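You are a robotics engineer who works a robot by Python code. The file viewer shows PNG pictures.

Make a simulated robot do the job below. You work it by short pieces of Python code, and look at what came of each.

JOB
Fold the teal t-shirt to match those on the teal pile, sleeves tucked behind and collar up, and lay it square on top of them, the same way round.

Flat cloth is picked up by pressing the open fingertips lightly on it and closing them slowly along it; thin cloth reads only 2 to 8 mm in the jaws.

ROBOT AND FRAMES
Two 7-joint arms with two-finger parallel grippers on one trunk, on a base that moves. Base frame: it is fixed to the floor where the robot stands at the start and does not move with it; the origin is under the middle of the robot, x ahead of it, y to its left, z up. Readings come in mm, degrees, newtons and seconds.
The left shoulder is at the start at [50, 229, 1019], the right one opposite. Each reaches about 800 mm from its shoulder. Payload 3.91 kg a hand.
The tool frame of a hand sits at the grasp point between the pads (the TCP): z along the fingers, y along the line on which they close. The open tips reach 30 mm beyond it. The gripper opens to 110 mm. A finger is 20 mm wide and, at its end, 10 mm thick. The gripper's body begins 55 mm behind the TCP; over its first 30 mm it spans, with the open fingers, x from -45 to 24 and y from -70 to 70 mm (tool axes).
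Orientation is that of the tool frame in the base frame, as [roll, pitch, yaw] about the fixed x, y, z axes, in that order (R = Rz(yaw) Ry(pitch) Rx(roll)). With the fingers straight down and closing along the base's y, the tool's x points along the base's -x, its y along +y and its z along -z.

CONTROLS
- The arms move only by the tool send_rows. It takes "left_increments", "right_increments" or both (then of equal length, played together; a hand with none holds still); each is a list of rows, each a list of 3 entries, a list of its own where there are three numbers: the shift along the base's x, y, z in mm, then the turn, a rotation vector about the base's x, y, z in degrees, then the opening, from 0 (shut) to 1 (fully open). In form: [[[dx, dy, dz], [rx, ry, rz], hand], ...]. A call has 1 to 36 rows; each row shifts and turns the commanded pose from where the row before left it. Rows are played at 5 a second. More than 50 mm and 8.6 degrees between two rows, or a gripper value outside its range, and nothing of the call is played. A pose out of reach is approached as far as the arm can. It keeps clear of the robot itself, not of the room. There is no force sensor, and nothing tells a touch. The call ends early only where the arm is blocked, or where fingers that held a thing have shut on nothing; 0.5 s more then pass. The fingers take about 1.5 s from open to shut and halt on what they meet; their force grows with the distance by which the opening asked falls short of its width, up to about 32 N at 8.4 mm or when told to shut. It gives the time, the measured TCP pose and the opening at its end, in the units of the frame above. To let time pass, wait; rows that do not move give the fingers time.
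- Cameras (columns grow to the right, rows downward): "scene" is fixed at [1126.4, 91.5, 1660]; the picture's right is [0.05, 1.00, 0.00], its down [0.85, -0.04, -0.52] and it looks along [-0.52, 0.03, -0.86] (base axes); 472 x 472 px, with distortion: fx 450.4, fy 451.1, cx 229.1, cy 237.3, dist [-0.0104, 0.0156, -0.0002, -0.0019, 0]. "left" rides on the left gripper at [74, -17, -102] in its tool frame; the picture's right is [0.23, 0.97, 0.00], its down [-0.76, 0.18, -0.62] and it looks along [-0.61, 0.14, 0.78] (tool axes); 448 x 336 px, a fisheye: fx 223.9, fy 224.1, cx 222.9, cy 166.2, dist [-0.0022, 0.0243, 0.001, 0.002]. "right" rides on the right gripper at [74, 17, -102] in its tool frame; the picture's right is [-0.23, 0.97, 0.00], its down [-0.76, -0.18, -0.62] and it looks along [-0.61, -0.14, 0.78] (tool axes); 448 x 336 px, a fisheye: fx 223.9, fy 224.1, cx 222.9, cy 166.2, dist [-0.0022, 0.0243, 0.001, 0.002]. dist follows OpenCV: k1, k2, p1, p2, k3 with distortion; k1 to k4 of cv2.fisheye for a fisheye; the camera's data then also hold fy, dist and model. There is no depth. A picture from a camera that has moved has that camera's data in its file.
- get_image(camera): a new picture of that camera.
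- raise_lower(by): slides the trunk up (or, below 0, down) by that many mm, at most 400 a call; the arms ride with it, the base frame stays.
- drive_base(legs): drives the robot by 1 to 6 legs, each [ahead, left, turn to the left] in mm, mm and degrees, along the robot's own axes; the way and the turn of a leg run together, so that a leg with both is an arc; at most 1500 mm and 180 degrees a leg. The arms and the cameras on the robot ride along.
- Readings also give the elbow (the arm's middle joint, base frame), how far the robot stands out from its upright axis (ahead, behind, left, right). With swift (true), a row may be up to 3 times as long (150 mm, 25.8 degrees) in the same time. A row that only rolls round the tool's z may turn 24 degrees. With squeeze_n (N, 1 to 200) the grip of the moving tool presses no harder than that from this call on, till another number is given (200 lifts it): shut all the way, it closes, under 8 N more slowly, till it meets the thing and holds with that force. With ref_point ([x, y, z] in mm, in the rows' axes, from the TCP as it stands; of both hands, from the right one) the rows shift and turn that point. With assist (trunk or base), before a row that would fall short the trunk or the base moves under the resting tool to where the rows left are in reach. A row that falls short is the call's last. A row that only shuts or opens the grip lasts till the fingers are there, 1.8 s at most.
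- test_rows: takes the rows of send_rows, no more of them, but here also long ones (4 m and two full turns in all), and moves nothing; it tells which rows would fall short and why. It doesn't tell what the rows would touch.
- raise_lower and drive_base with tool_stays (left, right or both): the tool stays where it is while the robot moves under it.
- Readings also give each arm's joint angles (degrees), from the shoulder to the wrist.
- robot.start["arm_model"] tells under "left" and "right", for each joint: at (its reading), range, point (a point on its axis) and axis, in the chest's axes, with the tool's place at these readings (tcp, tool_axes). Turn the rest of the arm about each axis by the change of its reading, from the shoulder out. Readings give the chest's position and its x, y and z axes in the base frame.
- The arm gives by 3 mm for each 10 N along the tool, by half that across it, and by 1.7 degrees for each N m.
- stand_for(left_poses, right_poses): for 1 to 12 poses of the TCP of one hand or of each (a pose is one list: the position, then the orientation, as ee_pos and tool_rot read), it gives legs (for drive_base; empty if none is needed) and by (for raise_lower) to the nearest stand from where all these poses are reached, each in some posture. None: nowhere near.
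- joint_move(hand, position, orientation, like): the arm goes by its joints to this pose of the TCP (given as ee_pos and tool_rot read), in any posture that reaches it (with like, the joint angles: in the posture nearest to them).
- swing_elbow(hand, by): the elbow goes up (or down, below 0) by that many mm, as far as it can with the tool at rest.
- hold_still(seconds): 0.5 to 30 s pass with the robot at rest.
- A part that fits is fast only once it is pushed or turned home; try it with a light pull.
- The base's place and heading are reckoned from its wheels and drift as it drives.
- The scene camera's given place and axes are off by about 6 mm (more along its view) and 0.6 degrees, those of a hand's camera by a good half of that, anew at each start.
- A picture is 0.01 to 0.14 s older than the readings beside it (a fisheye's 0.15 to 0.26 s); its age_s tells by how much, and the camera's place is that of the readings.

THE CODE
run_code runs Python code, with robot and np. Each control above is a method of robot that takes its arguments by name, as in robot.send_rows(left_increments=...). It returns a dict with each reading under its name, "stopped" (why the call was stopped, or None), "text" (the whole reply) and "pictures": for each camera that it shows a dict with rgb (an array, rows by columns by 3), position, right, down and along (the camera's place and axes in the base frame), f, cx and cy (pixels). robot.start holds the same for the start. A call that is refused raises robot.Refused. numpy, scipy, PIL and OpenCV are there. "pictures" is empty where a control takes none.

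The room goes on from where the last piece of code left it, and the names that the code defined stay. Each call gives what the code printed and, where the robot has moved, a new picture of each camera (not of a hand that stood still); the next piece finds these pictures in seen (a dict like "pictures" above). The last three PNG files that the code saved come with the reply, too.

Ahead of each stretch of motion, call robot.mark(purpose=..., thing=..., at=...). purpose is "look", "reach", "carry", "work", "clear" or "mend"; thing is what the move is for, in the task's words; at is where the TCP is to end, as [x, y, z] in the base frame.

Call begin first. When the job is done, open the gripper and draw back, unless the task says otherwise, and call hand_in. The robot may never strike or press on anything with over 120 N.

Request:
begin()

```text
The code runs in /workdir/runs/start0.
t: 0.0
left_ee_pos: [433.3, 291.0, 1119.9]
left_tool_rot: [179.9, -0.4, -179.9]
left_opening: 110.0
left_joint angles: [-25.7, 140.6, 45.6, 82.2, 133.6, -101.8, 28.1]
left_elbow: [171.0, 415.1, 1236.8]
right_ee_pos: [351.6, -42.0, 1093.2]
right_tool_rot: [-179.7, 0.2, 179.7]
right_opening: 110.0
right_joint angles: [137.1, 20.9, -97.4, 94.8, -45.7, 96.8, -106.1]
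right_elbow: [253.9, -321.1, 1235.0]
trunk travel left (down, up): [-239.0, 264.0]
robot x, y, heading: [-3.6, 0.6, -0.0]
stands out: [480.0, 300.0, 490.0, 380.0]
chest position: [-0.1, -0.1, 1019.3]
chest axes: [[1.0, 0.0, 0.0], [0.0, 1.0, 0.0], [0.0, 0.0, 1.0]]
at 0 s; pictures: scene, right, left
```

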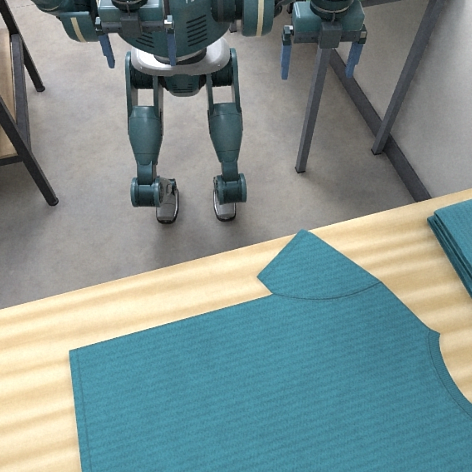

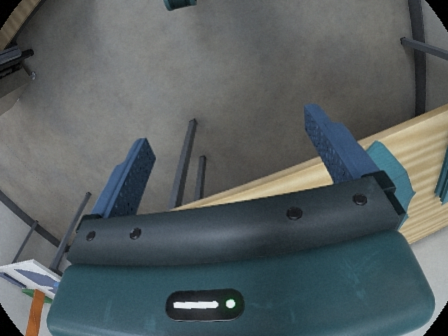

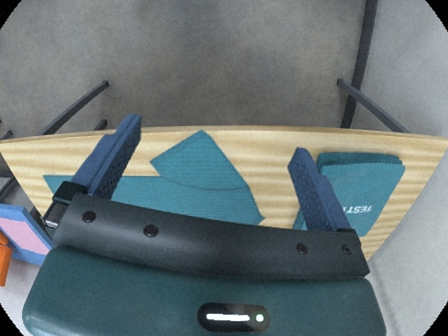

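```python
import cv2, json
from PIL import Image
S=robot.start
print(S.keys())
for k,v in S['pictures'].items():
    print(k,{a:(b if a!='rgb' else b.shape) for a,b in v.items()})
print(S['arm_model'])
print(S['text'])
def save(img,name,s=2):
    im=cv2.resize(np.ascontiguousarray(img),None,fx=s,fy=s,interpolation=cv2.INTER_CUBIC)
    Image.fromarray(im).save(name)
for k,v in S['pictures'].items():
    save(v['rgb'],f'start_{k}.png',2.5)
```

```text
dict_keys(['stopped', 'text', 't', 'left_ee_pos', 'left_tool_rot', 'left_opening', 'left_joint angles', 'left_elbow', 'right_ee_pos', 'right_tool_rot', 'right_opening', 'right_joint angles', 'right_elbow', 'trunk travel left (down, up)', 'robot x, y, heading', 'stands out', 'chest position', 'chest axes', 'pictures', 'arm_model'])
scene {'position': array([1126.4,   91.5, 1660. ]), 'right': array([0.0495, 0.9988, 0.    ]), 'down': array([ 0.8543, -0.0424, -0.518 ]), 'along': array([-0.5174,  0.0257, -0.8554]), 'f': 450.4, 'cx': 229.1, 'cy': 237.3, 'fy': 451.1, 'dist': array([-0.0104,  0.0156, -0.0002, -0.0019,  0.    ]), 'model': 'radial', 'age_s': 0.117, 'rgb': (472, 472, 3)}
right {'position': array([ 277.8,  -24.5, 1195. ]), 'right': array([ 0.2316,  0.9728, -0.0053]), 'down': array([ 0.7585, -0.1772,  0.627 ]), 'along': array([ 0.609 , -0.1492, -0.779 ]), 'f': 223.9, 'cx': 222.9, 'cy': 166.2, 'fy': 224.1, 'dist': array([-0.0022,  0.0243,  0.001 ,  0.002 ]), 'model': 'fisheye', 'age_s': 0.206, 'rgb': (336, 448, 3)}
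left {'position': array([ 360. ,  273.5, 1221.9]), 'right': array([-0.2305,  0.973 ,  0.0034]), 'down': array([0.7647, 0.179 , 0.619 ]), 'along': array([ 0.6017,  0.1453, -0.7853]), 'f': 223.9, 'cx': 222.9, 'cy': 166.2, 'fy': 224.1, 'dist': array([-0.0022,  0.0243,  0.001 ,  0.002 ]), 'model': 'fisheye', 'age_s': 0.181, 'rgb': (336, 448, 3)}
{'left': {'at': [-25.75, 140.63, 45.55, 82.17, 133.64, -101.8, 28.15], 'range': [[-66.0, 170.0], [-23.0, 147.0], [-147.0, 147.0], [2.0, 144.0], [-164.0, 164.0], [-115.0, 115.0], [-172.0, 172.0]], 'point': [[50.0, 164.6, 0.0], [50.0, 229.0, 0.0], [81.2, 288.0, 64.8], [170.7, 414.6, 217.9], [258.1, 384.5, 250.4], [434.7, 290.6, 290.7], [434.3, 290.7, 235.7]], 'axis': [[0.0, -1.0, 0.0], [0.9007, 0.0, -0.4344], [-0.3358, -0.6344, -0.6963], [0.45, 0.5413, -0.7103], [-0.8655, 0.4603, -0.1976], [-0.4697, -0.8828, 0.0012], [0.0068, -0.0023, 1.0]], 'slides': [False, False, False, False, False, False, False], 'tcp': [433.4, 291.0, 100.7], 'tool_axes': [[-1.0, -0.0023, 0.0068], [-0.0023, 1.0, 0.0023], [-0.0068, 0.0023, -1.0]]}, 'right': {'at': [137.14, 20.95, -97.38, 94.84, -45.72, 96.84, -106.11], 'range': [[-66.0, 170.0], [-23.0, 147.0], [-147.0, 147.0], [2.0, 144.0], [-164.0, 164.0], [-115.0, 115.0], [-172.0, 172.0]], 'point': [[50.0, -164.6, 0.0], [50.0, -229.0, 0.0], [109.1, -262.3, 63.7], [253.6, -321.3, 215.7], [293.8, -235.4, 240.6], [351.0, -41.0, 263.9], [351.1, -41.3, 208.9]], 'axis': [[0.0, -1.0, 0.0], [0.7331, 0.0, -0.6802], [0.6352, -0.3575, 0.6846], [-0.6958, 0.1199, 0.7082], [0.2805, 0.953, 0.1142], [-0.9592, 0.2828, -0.0044], [0.0028, -0.0059, -1.0]], 'slides': [False, False, False, False, False, False, False], 'tcp': [351.5, -42.1, 73.9], 'tool_axes': [[-1.0, 0.0055, -0.0029], [0.0055, 1.0, -0.0059], [0.0028, -0.0059, -1.0]]}}
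t: 0.0
left_ee_pos: [433.3, 291.0, 1119.9]
left_tool_rot: [179.9, -0.4, -179.9]
left_opening: 110.0
left_joint angles: [-25.7, 140.6, 45.6, 82.2, 133.6, -101.8, 28.1]
left_elbow: [171.0, 415.1, 1236.8]
right_ee_pos: [351.6, -42.0, 1093.2]
right_tool_rot: [-179.7, 0.2, 179.7]
right_opening: 110.0
right_joint angles: [137.1, 20.9, -97.4, 94.8, -45.7, 96.8, -106.1]
right_elbow: [253.9, -321.1, 1235.0]
trunk travel left (down, up): [-239.0, 264.0]
robot x, y, heading: [-3.6, 0.6, -0.0]
stands out: [480.0, 300.0, 490.0, 380.0]
chest position: [-0.1, -0.1, 1019.3]
chest axes: [[1.0, 0.0, 0.0], [0.0, 1.0, 0.0], [0.0, 0.0, 1.0]]
at 0 s; pictures: start_scene.png, start_right.png, start_left.png
```

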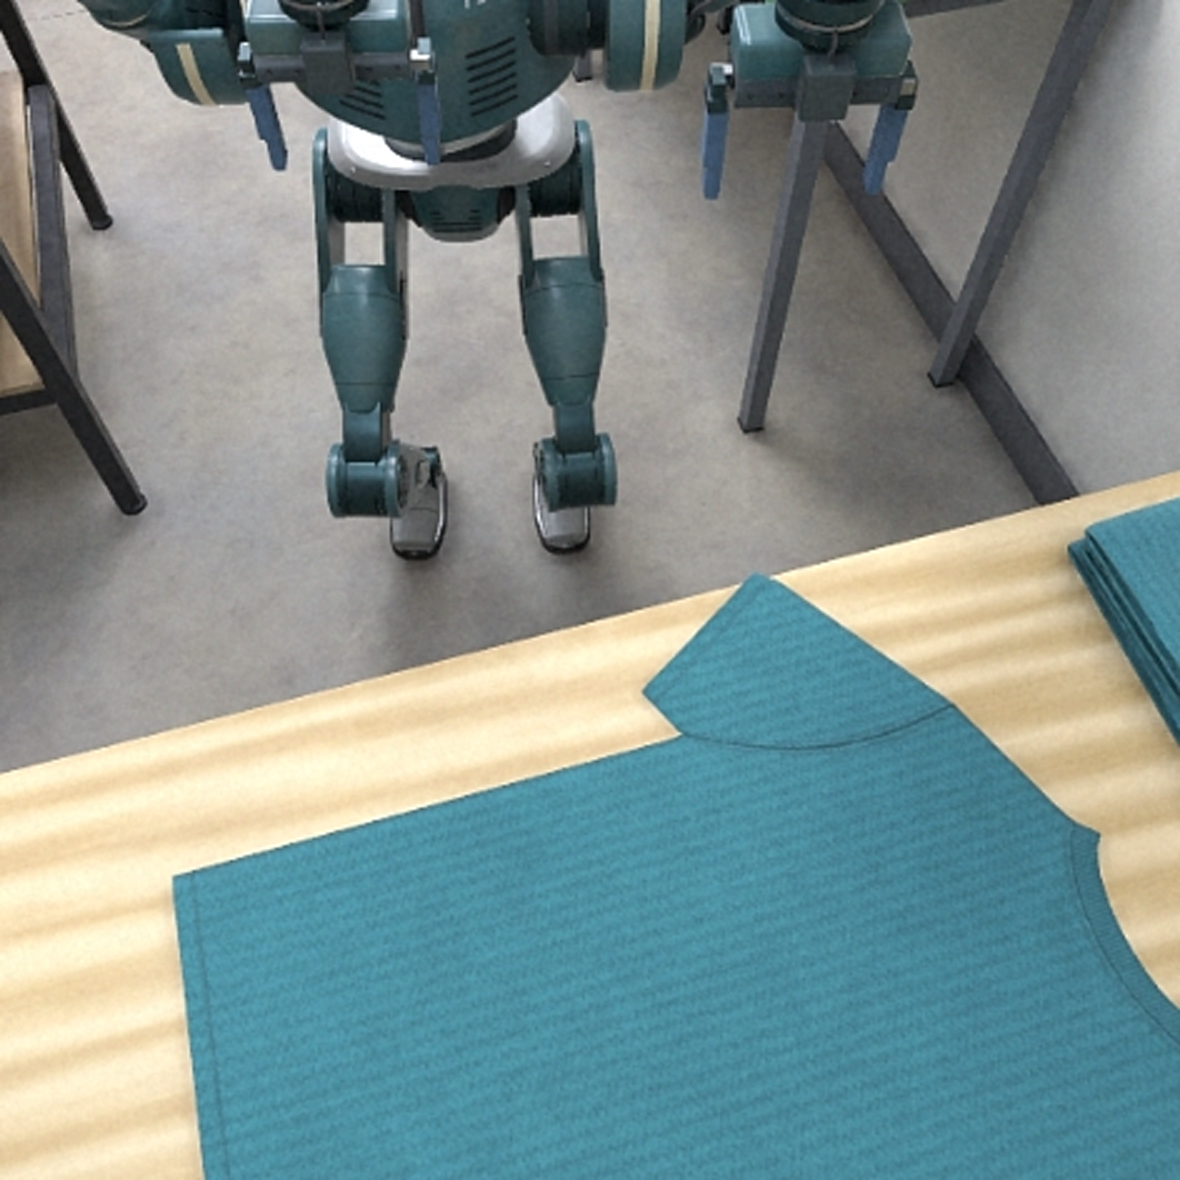

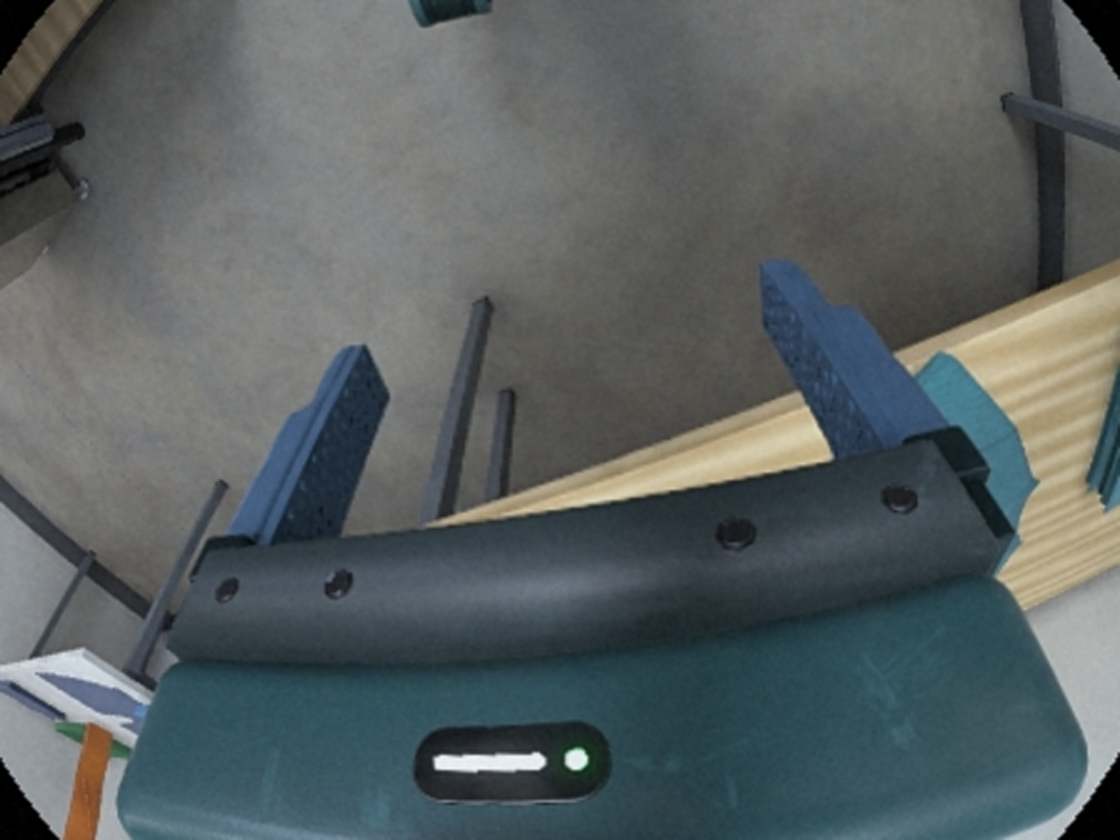

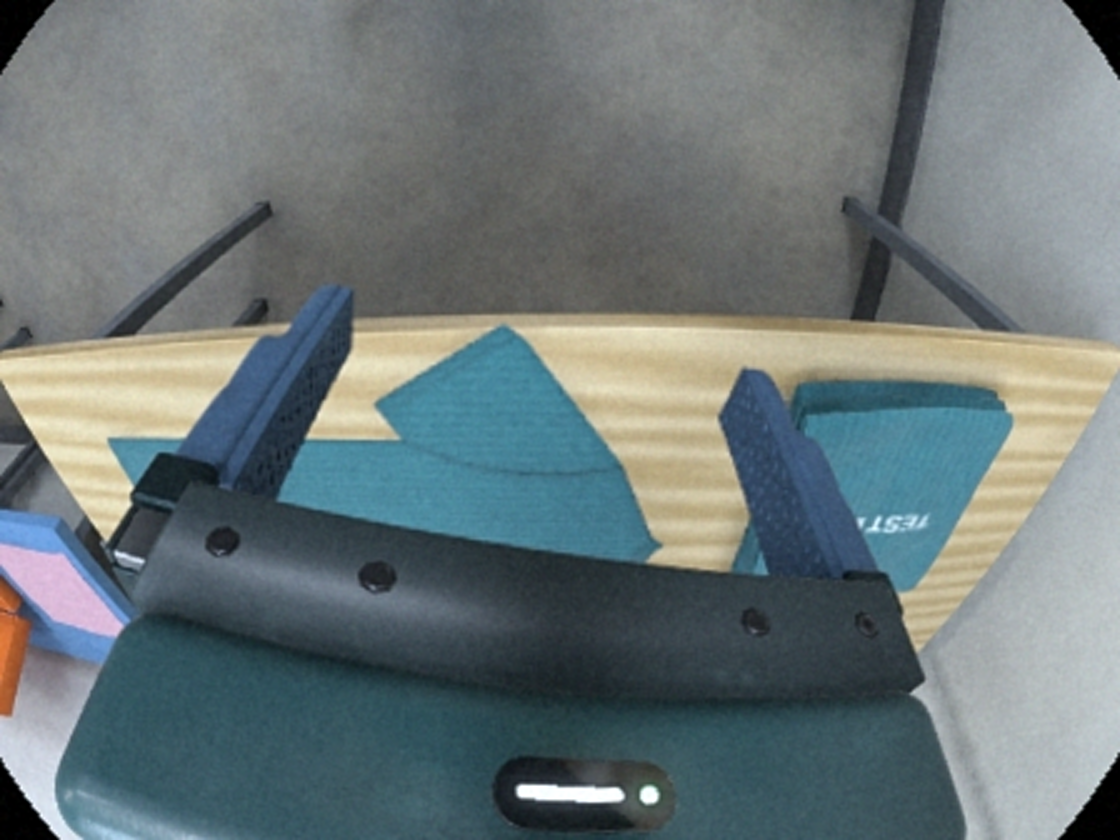

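```python
def KD(c):
    K=np.array([[c['f'],0,c['cx']],[0,c['fy'],c['cy']],[0,0,1.]])
    return K,np.array(c['dist'],float)
def Rc(c): 
    return np.array([c['right'],c['down'],c['along']],float)
def rays(c,uv):
    uv=np.array(uv,float).reshape(-1,1,2)
    K,D=KD(c)
    if c['model']=='fisheye':
        xd=(uv[:,0,0]-K[0,2])/K[0,0]; yd=(uv[:,0,1]-K[1,2])/K[1,1]
        td=np.hypot(xd,yd); th=td.copy()
        for _ in range(20):
            f=th*(1+D[0]*th**2+D[1]*th**4+D[2]*th**6+D[3]*th**8)-td
            df=1+3*D[0]*th**2+5*D[1]*th**4+7*D[2]*th**6+9*D[3]*th**8
            th-=f/df
        s=np.sin(th)/np.maximum(td,1e-9)
        d=np.c_[xd*s,yd*s,np.cos(th)]
    else:
        p=cv2.undistortPoints(uv,K,D).reshape(-1,2)
        d=np.c_[p,np.ones(len(p))]
    d=d@Rc(c)
    return d/np.linalg.norm(d,axis=1,keepdims=True)
def proj(c,P):
    P=np.array(P,float).reshape(-1,3)
    q=(P-c['position'])@Rc(c).T
    K,D=KD(c)
    if c['model']=='fisheye':
        r=np.hypot(q[:,0],q[:,1]); th=np.arctan2(r,q[:,2])
        td=th*(1+D[0]*th**2+D[1]*th**4+D[2]*th**6+D[3]*th**8)
        s=td/np.maximum(r,1e-9)
        return np.c_[K[0,0]*q[:,0]*s+K[0,2],K[1,1]*q[:,1]*s+K[1,2]]
    else:
        x=q[:,0]/q[:,2];y=q[:,1]/q[:,2];r2=x*x+y*y
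        k=1+D[0]*r2+D[1]*r2**2+D[4]*r2**3
        xd=x*k+2*D[2]*x*y+D[3]*(r2+2*x*x); yd=y*k+D[2]*(r2+2*y*y)+2*D[3]*x*y
        out=np.c_[K[0,0]*xd+K[0,2],K[1,1]*yd+K[1,2]]
        out[q[:,2]<=0]=-1e4
        return out
def onz(c,uv,z):
    d=rays(c,uv); p=np.array(c['position'],float)
    t=(z-p[2])/d[:,2]
    return p+d*t[:,None]
def tri(obs):
    A=np.zeros((3,3));b=np.zeros(3);L=[]
    for c,uv in obs:
        d=rays(c,uv)[0];p=np.array(c['position'],float)
        M=np.eye(3)-np.outer(d,d);A+=M;b+=M@p;L.append((M,p))
    X=np.linalg.solve(A,b)
    return X,[float(np.linalg.norm(M@(X-p))) for M,p in L]
P0=S['pictures']
def u(x,y,s=2.5): return [(x+.5)/s-.5,(y+.5)/s-.5]
np.set_printoptions(precision=1,suppress=True)
pairs={'sleeve_top':((757,572),(504,325)),'sleeve_low':((642,692),(375,405)),'armpit':((681,734),(402,440)),'hem':((173,877),(108,438)),'shoulder':((953,703),(622,466)),'neck':((1101,834),(662,546))}
for k,(a,b) in pairs.items():
    print(k,tri([(P0['scene'],u(*a)),(P0['left'],u(*b))]))
print(tri([(P0['scene'],u(757,572)),(P0['right'],u(942,352))]))
print(tri([(P0['scene'],u(1101,834)),(P0['right'],u(1037,482))]))
print(tri([(P0['left'],u(504,325)),(P0['right'],u(942,352))]))
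```

```text
sleeve_top (array([594.1, 283.3, 804.7]), [0.010479299350392825, 0.010479299350319318])
sleeve_low (array([707.8, 172.5, 802.5]), [2.2059712513301895, 2.20597125133016])
armpit (array([747.4, 201.9, 801.7]), [2.242429308490767, 2.2424293084907463])
hem (array([ 848.6, -201.5,  798.9]), [4.213131356685851, 4.213131356685929])
shoulder (array([730.6, 431.3, 802. ]), [0.48862709530332354, 0.48862709530325177])
neck (array([849.7, 522.5, 801.1]), [1.5127817515894817, 1.5127817515892978])
(array([592.9, 282.1, 800.8]), [2.0955155024342083, 2.0955155024342256])
(array([851.5, 519.7, 798.1]), [5.860831241919093, 5.860831241918949])
(array([598.2, 283.7, 795.7]), [0.934829729384116, 0.9348297293839998])
at 0 s; pictures: none, as the robot has not moved
```

```python
ZT=800.
for uv in [(0,772),(400,672),(800,569),(1179,471)]:
    print('edge',onz(P0['scene'],u(*uv),ZT))
for k,(a,b) in pairs.items():
    print(k,onz(P0['scene'],u(*a),801),onz(P0['left'],u(*b),801))
print('hem far',onz(P0['scene'],u(205,1179),801))
e=np.array([onz(P0['scene'],u(*uv),ZT)[0] for uv in [(0,772),(400,672),(800,569),(1179,471)]])
d=e[-1]-e[0];print(np.degrees(np.arctan2(d[1],d[0])))
for uv in [(0,352),(200,330),(420,323),(700,325),(1000,340),(1119,350),(920,650),(100,540)]:
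    print('left cam edge',uv,onz(P0['left'],u(*uv),ZT))
for uv in [(797,385),(997,390),(1013,418),(800,415),(912,588),(735,570)]:
    print('pile',uv,onz(P0['left'],u(*uv),ZT),onz(P0['left'],u(*uv),ZT+40))
print(tri([(P0['scene'],u(1068,546)),(P0['left'],u(797,385))]))
print(tri([(P0['scene'],u(1087,528)),(P0['left'],u(800,415))]))
```

```text
edge [[ 752.3 -357.3  800. ]]
edge [[676.8 -34.9 800. ]]
edge [[590.  323.7 800. ]]
edge [[497.5 705.3 800. ]]
sleeve_top [[591.9 284.1 801. ]] [[596.2 283.4 801. ]]
sleeve_low [[706.5 170.5 801. ]] [[709.6 174.3 801. ]]
armpit [[746.7 199.7 801. ]] [[748.6 203.9 801. ]]
hem [[ 847.  -204.8  801. ]] [[ 846.  -193.9  801. ]]
shoulder [[730.  432.3 801. ]] [[731.3 431.2 801. ]]
neck [[849.3 524.3 801. ]] [[849.1 520.9 801. ]]
hem far [[1057.6 -155.   801. ]]
103.48460577373616
left cam edge (0, 352) [[ 742.9 -352.4  800. ]]
left cam edge (200, 330) [[658.6 -14.7 800. ]]
left cam edge (420, 323) [[610.2 210.8 800. ]]
left cam edge (700, 325) [[556.1 449.1 800. ]]
left cam edge (1000, 340) [[473.1 791.  800. ]]
left cam edge (1119, 350) [[ 417.2 1019.4  800. ]]
left cam edge (920, 650) [[1104.2 1208.2  800. ]]
left cam edge (100, 540) [[1100.8 -312.5  800. ]]
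pile (797, 385) [[592.  570.5 800. ]] [[570.  542.3 840. ]]
pile (997, 390) [[529.8 837.6 800. ]] [[513.7 784.2 840. ]]
pile (1013, 418) [[557.6 900.7 800. ]] [[538.8 841.2 840. ]]
pile (800, 415) [[625.2 592.5 800. ]] [[600.1 562.2 840. ]]
pile (912, 588) [[897.5 992.9 800. ]] [[846.5 924.7 840. ]]
pile (735, 570) [[882.2 640.  800. ]] [[832.7 605.2 840. ]]
(array([586. , 565. , 811.9]), [2.3678363332028023, 2.367836333202672])
(array([594.7, 561.2, 850.8]), [5.711729384501678, 5.711729384501862])
at 0 s; pictures: none, as the robot has not moved
```

```python
TH=np.radians(13.4)
EU=np.array([np.cos(TH),np.sin(TH),0]);EV=np.array([-np.sin(TH),np.cos(TH),0]);EZ=np.array([0,0,1.])
RT=np.array([EU,EV,EZ]).T   # table->base
def T2B(p): return np.array(p,float)@RT.T
def B2T(p): return np.array(p,float)@RT
def topmap(c,z=801,ur=(550,1500),vr=(-600,1000),res=1.3,name=None,grid=100,img=None):
    us=np.arange(ur[1],ur[0],-res);vs=np.arange(vr[1],vr[0],-res)
    V,U=np.meshgrid(vs,us)
    P=T2B(np.c_[U.ravel(),V.ravel(),np.full(U.size,z)])
    uv=proj(c,P).astype(np.float32).reshape(U.shape+(2,))
    m=cv2.remap(np.ascontiguousarray(c['rgb'] if img is None else img),uv[...,0],uv[...,1],cv2.INTER_CUBIC)
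    if grid:
        o=m.copy()
        for a in range(int(np.ceil(ur[0]/grid))*grid,int(ur[1]),grid):
            y=int(round((ur[1]-a)/res));cv2.line(o,(0,y),(m.shape[1],y),(255,0,0),1)
        for a in range(int(np.ceil(vr[0]/grid))*grid,int(vr[1]),grid):
            x=int(round((vr[1]-a)/res));cv2.line(o,(x,0),(x,m.shape[0]),(255,0,0),1)
        m=cv2.addWeighted(o,0.35,m,0.65,0)
        for a in range(int(np.ceil(ur[0]/grid))*grid,int(ur[1]),grid):
            y=int(round((ur[1]-a)/res));cv2.putText(m,str(a),(2,y-2),0,0.45,(255,0,0),1)
        for a in range(int(np.ceil(vr[0]/grid))*grid,int(vr[1]),grid):
            x=int(round((vr[1]-a)/res));cv2.putText(m,str(a),(x+2,14),0,0.45,(255,0,0),1)
    if name: Image.fromarray(m).save(name)
    return m
topmap(P0['scene'],name='m_scene.png');topmap(P0['left'],name='m_left.png');topmap(P0['right'],name='m_right.png')
for k,(a,b) in pairs.items():
    print(k,B2T(onz(P0['scene'],u(*a),801)),B2T(onz(P0['left'],u(*b),801)))
```

```text
sleeve_top [[641.6 139.2 801. ]] [[645.6 137.5 801. ]]
sleeve_low [[726.8   2.1 801. ]] [[730.7   5.1 801. ]]
armpit [[772.7  21.3 801. ]] [[775.5  24.9 801. ]]
hem [[ 776.5 -395.5  801. ]] [[ 778.  -384.6  801. ]]
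shoulder [[810.3 251.3 801. ]] [[811.3 250.  801. ]]
neck [[947.7 313.2 801. ]] [[946.6 309.9 801. ]]
at 0 s; pictures: m_scene.png, m_left.png, m_right.png
```

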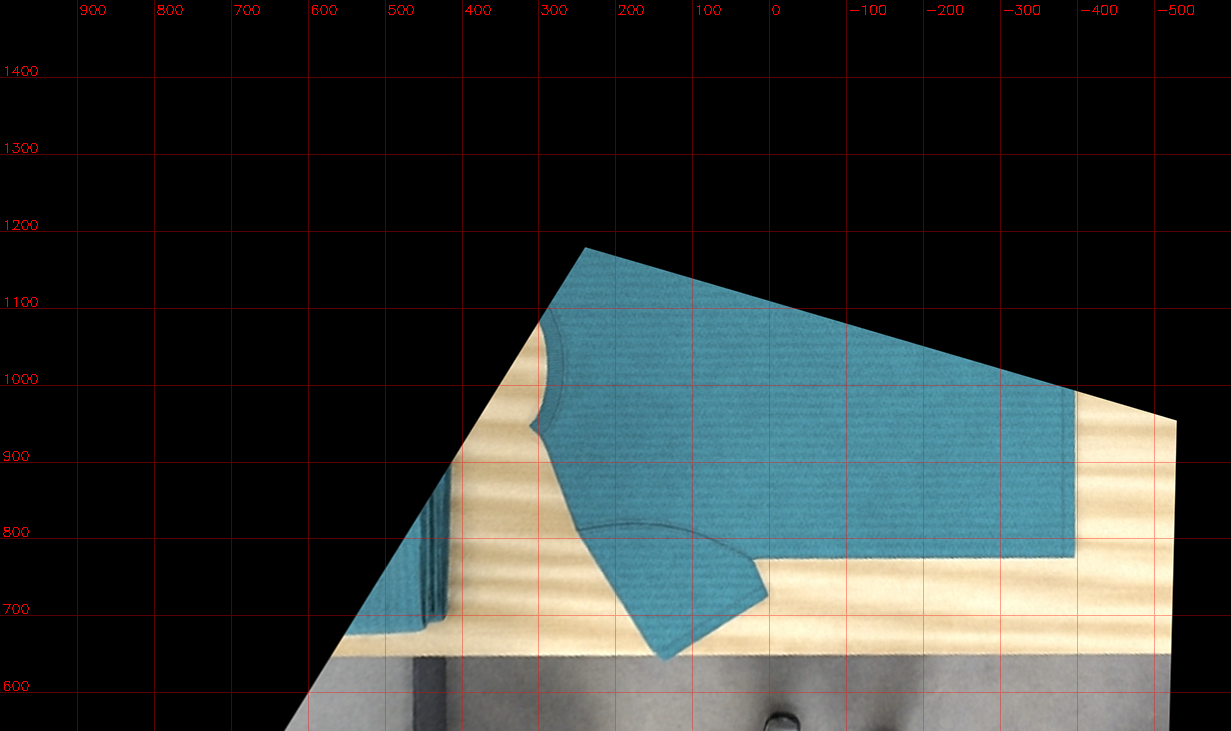

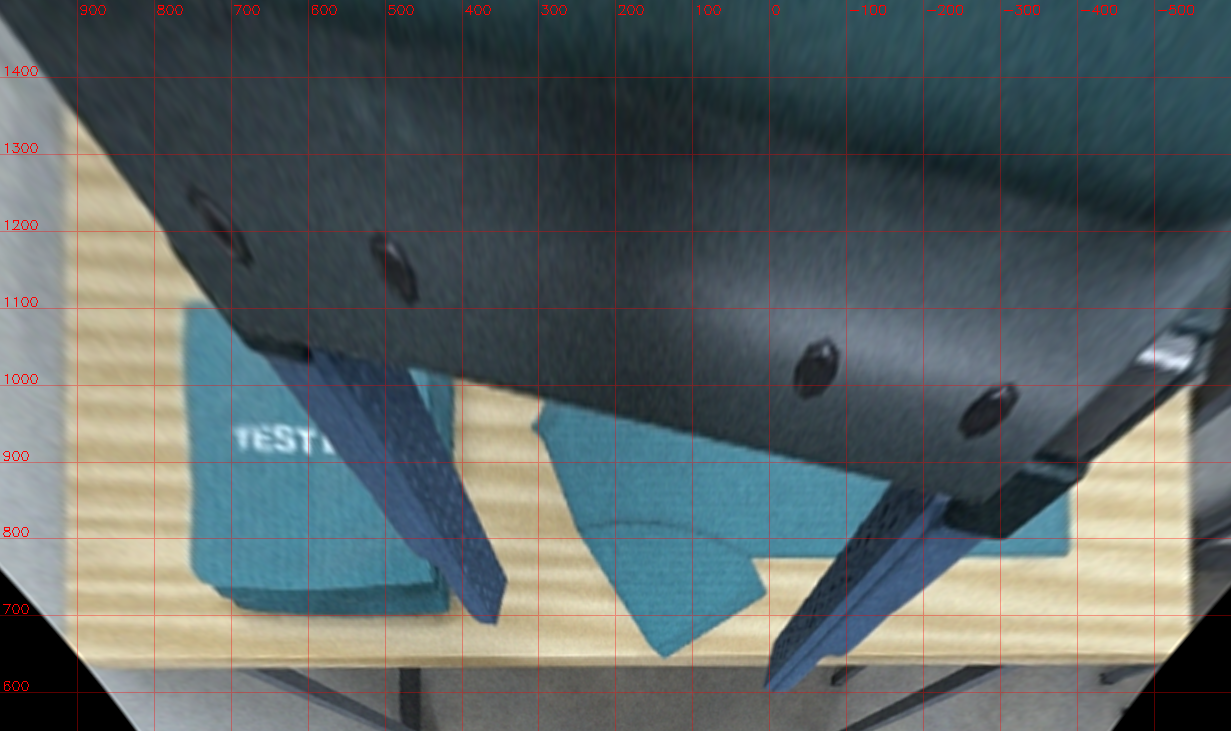

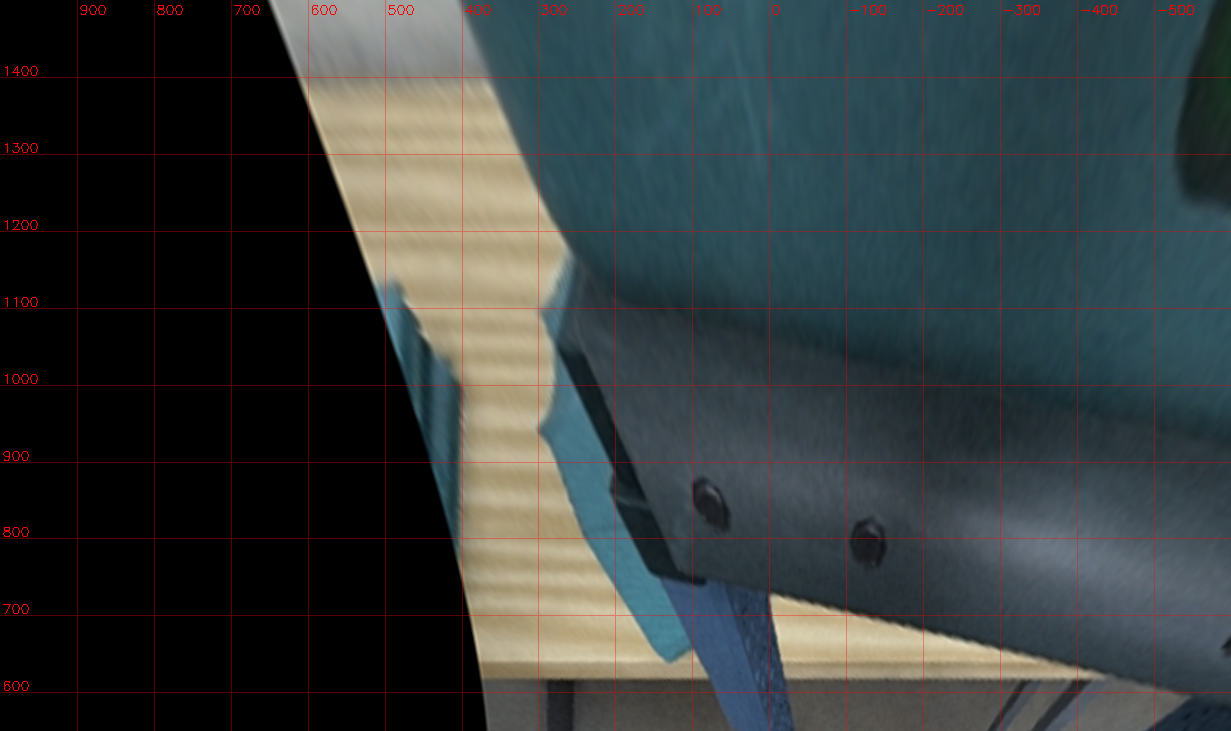

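```python
for nm,cam,pts in [('scene','scene',[(750,428),(940,380),(133,510),(100,225),(585,78),(1050,495),(835,150)]),('left','left',[(265,208),(260,305),(850,205),(22,335),(865,315),(930,10)]),('right','right',[(483,302),(507,393),(220,485),(90,555),(1008,100),(75,132),(85,188),(10,490),(160,610),(1050,280)])]:
    for p in pts: print(nm,p,B2T(onz(P0[cam],u(*p),0))[0])
from scipy.spatial.transform import Rotation as Rot
from scipy.optimize import least_squares
AM=S['arm_model']
def fk(side,q):
    m=AM[side];R=np.eye(3);t=np.zeros(3);pts=[]
    for i in range(7):
        a=np.array(m['axis'][i]);a=a/np.linalg.norm(a);p=np.array(m['point'][i])
        pts.append(R@p+t)
        Ri=Rot.from_rotvec(a*np.radians(q[i]-m['at'][i])).as_matrix()
        t=R@(p-Ri@p)+t;R=R@Ri
    return R@np.array(m['tcp'])+t,R@np.array(m['tool_axes']).T,np.array(pts)
for s in ['left','right']:
    p,R,pts=fk(s,np.zeros(7));print(s,p,R,pts)
    p,R,pts=fk(s,AM[s]['at']);print(p,Rot.from_matrix(R).as_euler('xyz',degrees=True))
save(P0['left']['rgb'][130:260,280:420],'z1.png',7)
save(P0['scene']['rgb'][180:320,400:472],'z2.png',7)
```

```text
scene (750, 428) [-107.1  533.     0. ]
scene (940, 380) [-116.1  933.1    0. ]
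scene (133, 510) [-240.1 -603.9    0. ]
scene (100, 225) [-1021.   -607.8     0. ]
scene (585, 78) [-1221.2   538.9     0. ]
scene (1050, 495) [ 192.8 1004.2    0. ]
scene (835, 150) [-811.1 1008.9    0. ]
left (265, 208) [ 737.8 -517.1    0. ]
left (260, 305) [ 999.2 -602.1    0. ]
left (850, 205) [733.7 888.1   0. ]
left (22, 335) [ 1015.4 -1649.8     0. ]
left (865, 315) [1031.9 1015.6    0. ]
left (930, 10) [ 233.1 1012.5    0. ]
right (483, 302) [ 726.4 -529.9    0. ]
right (507, 393) [ 988.8 -613.     0. ]
right (220, 485) [  862.9 -1744.5     0. ]
right (90, 555) [  866.8 -3040.      0. ]
right (1008, 100) [735.  874.3   0. ]
right (75, 132) [ -258.7 -1209.6     0. ]
right (85, 188) [ -133.3 -1299.6     0. ]
right (10, 490) [  346.9 -3095.1     0. ]
right (160, 610) [ 1356.5 -3044.9     0. ]
right (1050, 280) [1309.  1004.7    0. ]
left [  50.   228.9 -799.9] [[-1.  0.  0.]
 [ 0.  1. -0.]
 [-0. -0. -1.]] [[  50.   164.6    0. ]
 [  50.   229.     0. ]
 [  50.   229.   -93. ]
 [  70.   228.9 -310. ]
 [  50.   229.  -405.9]
 [  50.   229.  -609.9]
 [  50.   228.9 -664.9]]
[433.4 291.  100.7] [ 179.9   -0.4 -179.9]
right [  50.  -229.1 -800. ] [[-1.  0. -0.]
 [ 0.  1. -0.]
 [-0. -0. -1.]] [[  50.  -164.6    0. ]
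 [  50.  -229.     0. ]
 [  50.  -229.   -93.1]
 [  70.1 -229.  -310. ]
 [  50.  -229.  -406. ]
 [  50.  -229.  -610. ]
 [  50.  -229.1 -665. ]]
[351.5 -42.1  73.9] [-179.7    0.2  179.7]
at 0 s; pictures: z1.png, z2.png
```

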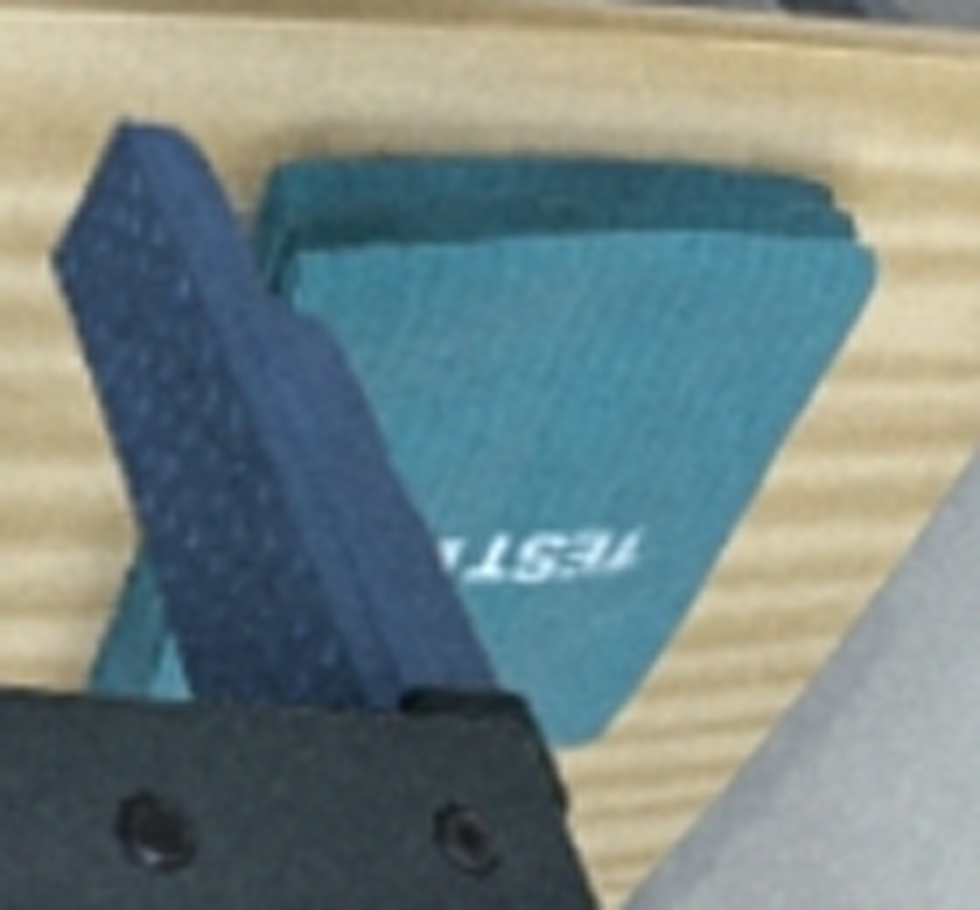

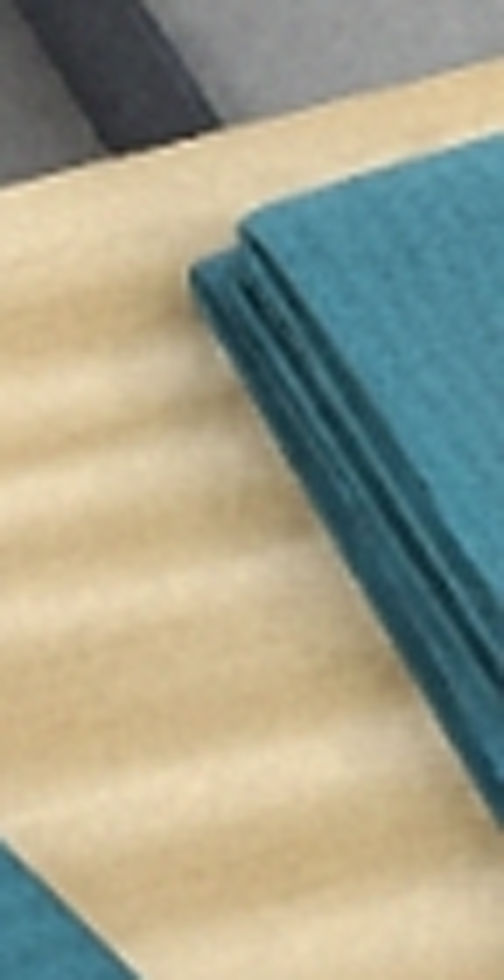

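```python
def Rz(a): return Rot.from_euler('z',a,degrees=True).as_matrix()
def Ry(a): return Rot.from_euler('y',a,degrees=True).as_matrix()
def Rx(a): return Rot.from_euler('x',a,degrees=True).as_matrix()
RD=np.diag([-1.,1,-1])
def toolT(tilt=0,yaw=0,side=0):
    # in table axes; tilt>0: fingers point forward (along heading yaw); side>0: fingers point to the left
    return Rz(yaw)@Rx(side)@Ry(-tilt)@RD
print(toolT(30)[:,2],toolT(0,0,30)[:,2])
SG={'left':1,'right':-1}
def ik_all(side,p,R,n=72):
    # analytic SRS-like with elbow offset: returns list of (q, elbow)
    sh=np.array([50,229*SG[side],0.]);w=p-190*R[:,2];d=np.linalg.norm(w-sh)
    l1=np.hypot(310,20);l2=np.hypot(300,20)
    if d>l1+l2-1 or d<150: return [],d
    rng=np.array(AM[side]['range']);out=[]
    ax0=[];
    Z=ZAX[side]
    # elbow angle
    a=np.arccos((l1*l1+l2*l2-d*d)/(2*l1*l2)); q4=180-np.degrees(a)+np.degrees(np.arctan2(20,310)+np.arctan2(20,300))
    if q4>144 : return [],d
    R4=Rot.from_rotvec(Z[3]*np.radians(q4)).as_matrix()
    e0=np.array([20,0,-310.]);w0=e0+R4@np.array([-20,0,-300.])
    n1=(w-sh)/d
    Ra=Rot.align_vectors([n1],[w0/np.linalg.norm(w0)])[0].as_matrix()
    for psi in np.linspace(0,360,n,endpoint=False):
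        Rs=Rot.from_rotvec(n1*np.radians(psi)).as_matrix()@Ra
        Rw=(Rs@R4).T@R@RD.T
        for s1 in dec(Rs,Z[0:3]):
            for s2 in dec(Rw,Z[4:7]):
                q=np.r_[s1,q4,s2]
                m=min((q-rng[:,0]).min(),(rng[:,1]-q).min())
                if m>0: out.append((q,sh+Rs@e0,m))
    return out,d
def zero_axes(side):
    m=AM[side];R=np.eye(3);Z=[]
    for i in range(7):
        a=np.array(m['axis'][i]);Z.append(np.round(R@a))
        R=R@Rot.from_rotvec(a*np.radians(-m['at'][i])).as_matrix()
    return np.array(Z)
ZAX={s:zero_axes(s) for s in SG};print(ZAX)
import warnings;warnings.filterwarnings('ignore')
def dec(R,Z):
    idx=[int(np.argmax(abs(z))) for z in Z];sg=np.array([z[i] for z,i in zip(Z,idx)])
    seq=''.join('XYZ'[i] for i in idx)
    e=Rot.from_matrix(R).as_euler(seq,degrees=True)
    e2=np.array([e[0]+180,-e[1] if idx[0]==idx[2] else 180-e[1],e[2]+180])
    return [((x*sg)+180)%360-180 for x in (e,e2)]
for s in SG:
    p,R,pts=fk(s,AM[s]['at']);o,d=ik_all(s,p,R,360)
    b=min(o,key=lambda x:np.abs(x[0]-AM[s]['at']).sum());print(b,AM[s]['at'])
def chk(side,tip,Rt,stand,show=True):
    ur,vr,hd,tr=stand
    p=np.array(tip,float)-30*Rt[:,2]
    pc=Rz(hd).T@(p-np.array([ur,vr,1019.3+tr]));Rc_=Rz(hd).T@Rt
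    o,d=ik_all(side,pc,Rc_)
    if not o:
        if show: print(side,np.array(tip),'NONE d=%.0f'%d)
        return None
    b=max(o,key=lambda x:x[2])
    if show: print(side,np.array(tip),'d=%.0f n=%d margin=%.0f'%(d,len(o),b[2]),b[0].round(),'elbow',b[1].round())
    return b
for tr in [100,200]:
    st=(200,-125,0,tr);print(st)
    chk('left',(675,125,800),toolT(35),st);chk('right',(795,-360,800),toolT(35),st)
    chk('left',(485,125,830),toolT(35),st);chk('right',(605,-360,820),toolT(35),st)
    chk('left',(690,125,1000),toolT(0),st);chk('right',(690,-360,890),toolT(0),st)
    st=(500,-125,0,tr);print(st)
    chk('left',(690,125,1000),toolT(0),st);chk('right',(690,-360,890),toolT(0),st)
    chk('left',(900,125,810),toolT(-40),st);chk('right',(780,-360,810),toolT(-40),st)
    chk('left',(1180,125,800),toolT(15),st);chk('right',(1060,-360,800),toolT(0),st)
    chk('left',(760,125,810),toolT(45),st);chk('right',(880,-360,810),toolT(45),st)
```

```text
[ 0.5  0.  -0.9] [ 0.   0.5 -0.9]
{'left': array([[ 0., -1.,  0.],
       [ 1.,  0.,  0.],
       [-0.,  0.,  1.],
       [-0., -1.,  0.],
       [-0.,  0.,  1.],
       [-0., -1., -0.],
       [ 0., -0.,  1.]]), 'right': array([[ 0., -1.,  0.],
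       [-1.,  0., -0.],
       [ 0.,  0., -1.],
       [-0., -1., -0.],
       [-0.,  0., -1.],
       [-0., -1., -0.],
       [-0.,  0., -1.]])}
(array([ -25.9,  140.5,   45.8,   82.2,  133.5, -101.9,   28.2]), array([170.9, 415. , 217.5]), np.float64(6.4602443291809095)) [-25.75, 140.63, 45.55, 82.17, 133.64, -101.8, 28.15]
(array([ 137.4,   20.9,  -97.7,   94.8,  -45.5,   96.6, -106.3]), array([ 252.7, -321.2,  216.6]), np.float64(18.353927829187796)) [137.14, 20.95, -97.38, 94.84, -45.72, 96.84, -106.11]
(200, -125, 0, 100)
left [675 125 800] d=330 n=55 margin=22 [  5.   2.   3. 122.   3. -93.  -2.] elbow [  99.  241. -306.]
right [ 795 -360  800] d=441 n=57 margin=49 [ 77.  47. -98.  95.  47. -55.  65.] elbow [ 269. -443.  -53.]
left [485 125 830] NONE d=156
right [ 605 -360  820] d=258 n=54 margin=6 [ -4.   0.   1. 138.   1. -98.  -0.] elbow [  47. -232. -311.]
left [ 690  125 1000] d=452 n=40 margin=27 [ 120.   45. -114.   92.  110.  -88.   42.] elbow [255. 437. 107.]
right [ 690 -360  890] d=440 n=40 margin=35 [ 105.   45. -112.   95.   99.  -78.   47.] elbow [ 275. -437.   51.]
(500, -125, 0, 100)
left [ 690  125 1000] NONE d=174
right [ 690 -360  890] NONE d=140
left [900 125 810] d=512 n=28 margin=20 [  92.   34. -122.   74.  124.  -95.   31.] elbow [316. 390.  -0.]
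right [ 780 -360  810] d=397 n=24 margin=26 [  93.   49. -121.  106.  117.  -86.   49.] elbow [ 268. -450.    3.]
left [1180  125  800] d=583 n=107 margin=40 [ 71.  21. -64.  42.  60. -74.  18.] elbow [332. 323. -90.]
right [1060 -360  800] d=520 n=67 margin=40 [  86.   35. -103.   71.   92.  -75.   36.] elbow [ 314. -390.  -22.]
left [760 125 810] NONE d=164
right [ 880 -360  810] d=233 n=30 margin=1 [-20.   0.   1. 143.   1. -77.  -1.] elbow [ -40. -231. -297.]
(200, -125, 0, 200)
left [675 125 800] d=383 n=47 margin=34 [ -2.  14.  -6. 110.   7. -71.  11.] elbow [  59.  301. -302.]
right [ 795 -360  800] d=482 n=56 margin=61 [ 56.  41. -83.  83.  34. -49.  61.] elbow [ 255. -419. -135.]
left [485 125 830] d=237 n=30 margin=2 [-41.   0.   5. 142.   6. -66.  -4.] elbow [-139.  231. -247.]
right [ 605 -360  820] d=317 n=31 margin=19 [-15.   0.   1. 125.   1. -75.  -1.] elbow [  -9. -232. -305.]
left [ 690  125 1000] d=441 n=40 margin=33 [ 102.   48. -107.   95.  -83.   82. -135.] elbow [267. 448.  41.]
right [ 690 -360  890] d=453 n=42 margin=42 [  86.   45. -104.   92.   87.  -73.   48.] elbow [ 283. -434.  -20.]
(500, -125, 0, 200)
left [ 690  125 1000] NONE d=142
right [ 690 -360  890] NONE d=178
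left [900 125 810] d=548 n=40 margin=25 [  78.   29. -120.   60.  118.  -90.   25.] elbow [322. 362. -68.]
right [ 780 -360  810] d=443 n=30 margin=31 [  73.   45. -112.   95.  105.  -84.   46.] elbow [ 269. -436.  -77.]
left [1180  125  800] d=610 n=81 margin=14 [ 62.   2.  -1.  16.   2. -63.  -2.] elbow [ 333.  240. -127.]
right [1060 -360  800] d=548 n=77 margin=46 [ 72.  30. -96.  60.  83. -69.  32.] elbow [ 313. -367.  -90.]
left [760 125 810] d=260 n=57 margin=7 [-54.  -0.   5. 137.   8. -38.  -6.] elbow [-190.  229. -197.]
right [ 880 -360  810] d=308 n=31 margin=17 [-27.   0.   1. 127.   1. -55.  -1.] elbow [ -75. -231. -285.]
at 0 s; pictures: none, as the robot has not moved
```

```python
LAST=S
def base_T(r=None):
    r=r or LAST; x,y,h=r['robot x, y, heading']; p=B2T([x,y,0]); return p[0],p[1],h-13.4
def leg_to(ur,vr,hd=0):
    x,y,h=LAST['robot x, y, heading']; tgt=T2B([ur,vr,0]); th=hd+13.4-h
    d=Rz(h+th/2).T@(tgt-np.array([x,y,0])); t=np.radians(th)
    k=1 if abs(t)<1e-6 else t/(2*np.sin(t/2))
    return [float(d[0]*k),float(d[1]*k),float(th)]
def pose(side,r=None):
    r=r or LAST
    return np.array(r[side+'_ee_pos'],float),Rot.from_euler('xyz',r[side+'_tool_rot'],degrees=True).as_matrix()
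def rep(r):
    global LAST
    LAST=r
    print('t',r['t'],'stopped',r['stopped'],'base',np.array(base_T()),'chest',B2T(r['chest position']),'out',r['stands out'])
    for s in SG:
        p,R=pose(s);print(' ',s,'tipT',B2T(p+30*R[:,2]),'zT',np.round(B2T(R[:,2]),2).tolist(),'open',r[s+'_opening'],'q',np.round(r[s+'_joint angles']).tolist(),'elbT',B2T(r[s+'_elbow']).round())
    return r
robot.mark(purpose='reach',thing='teal t-shirt',at=T2B([660,125,830]).round().tolist())
rep(robot.raise_lower(by=200))
lg=leg_to(200,-140);print(lg)
rep(robot.drive_base(legs=[lg]))
```

```text
t 2.8 stopped None base [ -3.4   1.4 -13.4] chest [  -0.1   -0.1 1220.2] out [480.0, 300.0, 490.0, 380.0]
  left tipT [ 488.6  183.1 1289.3] zT [-0.01, 0.0, -1.0] open 110.0 q [-26.0, 140.0, 46.0, 82.0, 134.0, -102.0, 28.0] elbT [ 263.  364. 1437.]
  right tipT [ 332.  -122.5 1262.6] zT [0.0, -0.01, -1.0] open 110.0 q [137.0, 21.0, -98.0, 95.0, -46.0, 97.0, -106.0] elbT [ 172. -372. 1435.]
[218.9721515080822, -116.99210871616036, 13.4]
t 4.9 stopped None base [ 202.3 -143.5   -0.2] chest [ 200.6 -140.4 1219.3] out [480.0, 300.0, 490.0, 380.0]
  left tipT [ 633.2  151.9 1289.8] zT [-0.01, 0.0, -1.0] open 110.0 q [-26.0, 141.0, 46.0, 82.0, 134.0, -102.0, 28.0] elbT [ 370.  274. 1437.]
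  right tipT [ 552.5 -181.8 1263.1] zT [0.0, -0.01, -1.0] open 110.0 q [137.0, 21.0, -97.0, 95.0, -46.0, 97.0, -106.0] elbT [ 454. -461. 1435.]
at 5 s; pictures: scene, right, left
```

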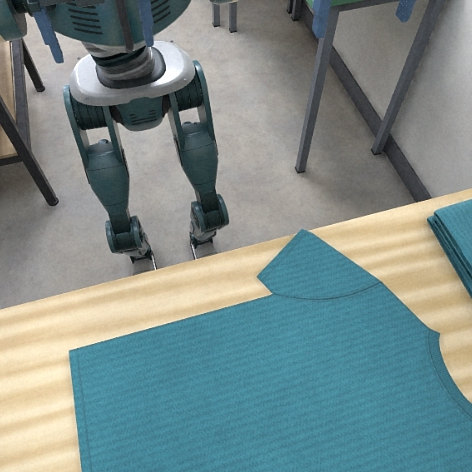

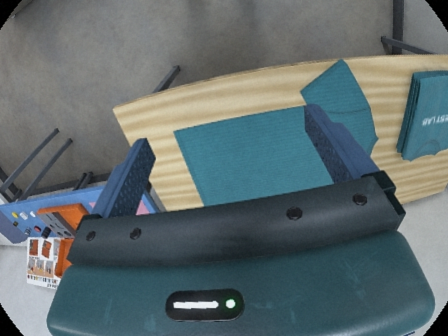

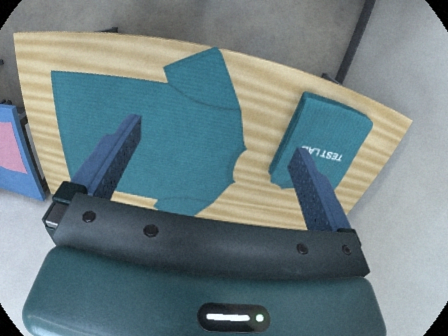

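```python
P1=dict(seen)
topmap(P1['left'],name='m_left.png');topmap(P1['right'],name='m_right.png')
a=topmap(P1['left'],z=848,ur=(640,1120),vr=(350,780),res=0.8,grid=50);b=topmap(P1['right'],z=848,ur=(640,1120),vr=(350,780),res=0.8,grid=50)
Image.fromarray(np.hstack([a,b])).save('pile.png')
```

```text
at 5 s; pictures: m_left.png, m_right.png, pile.png
```

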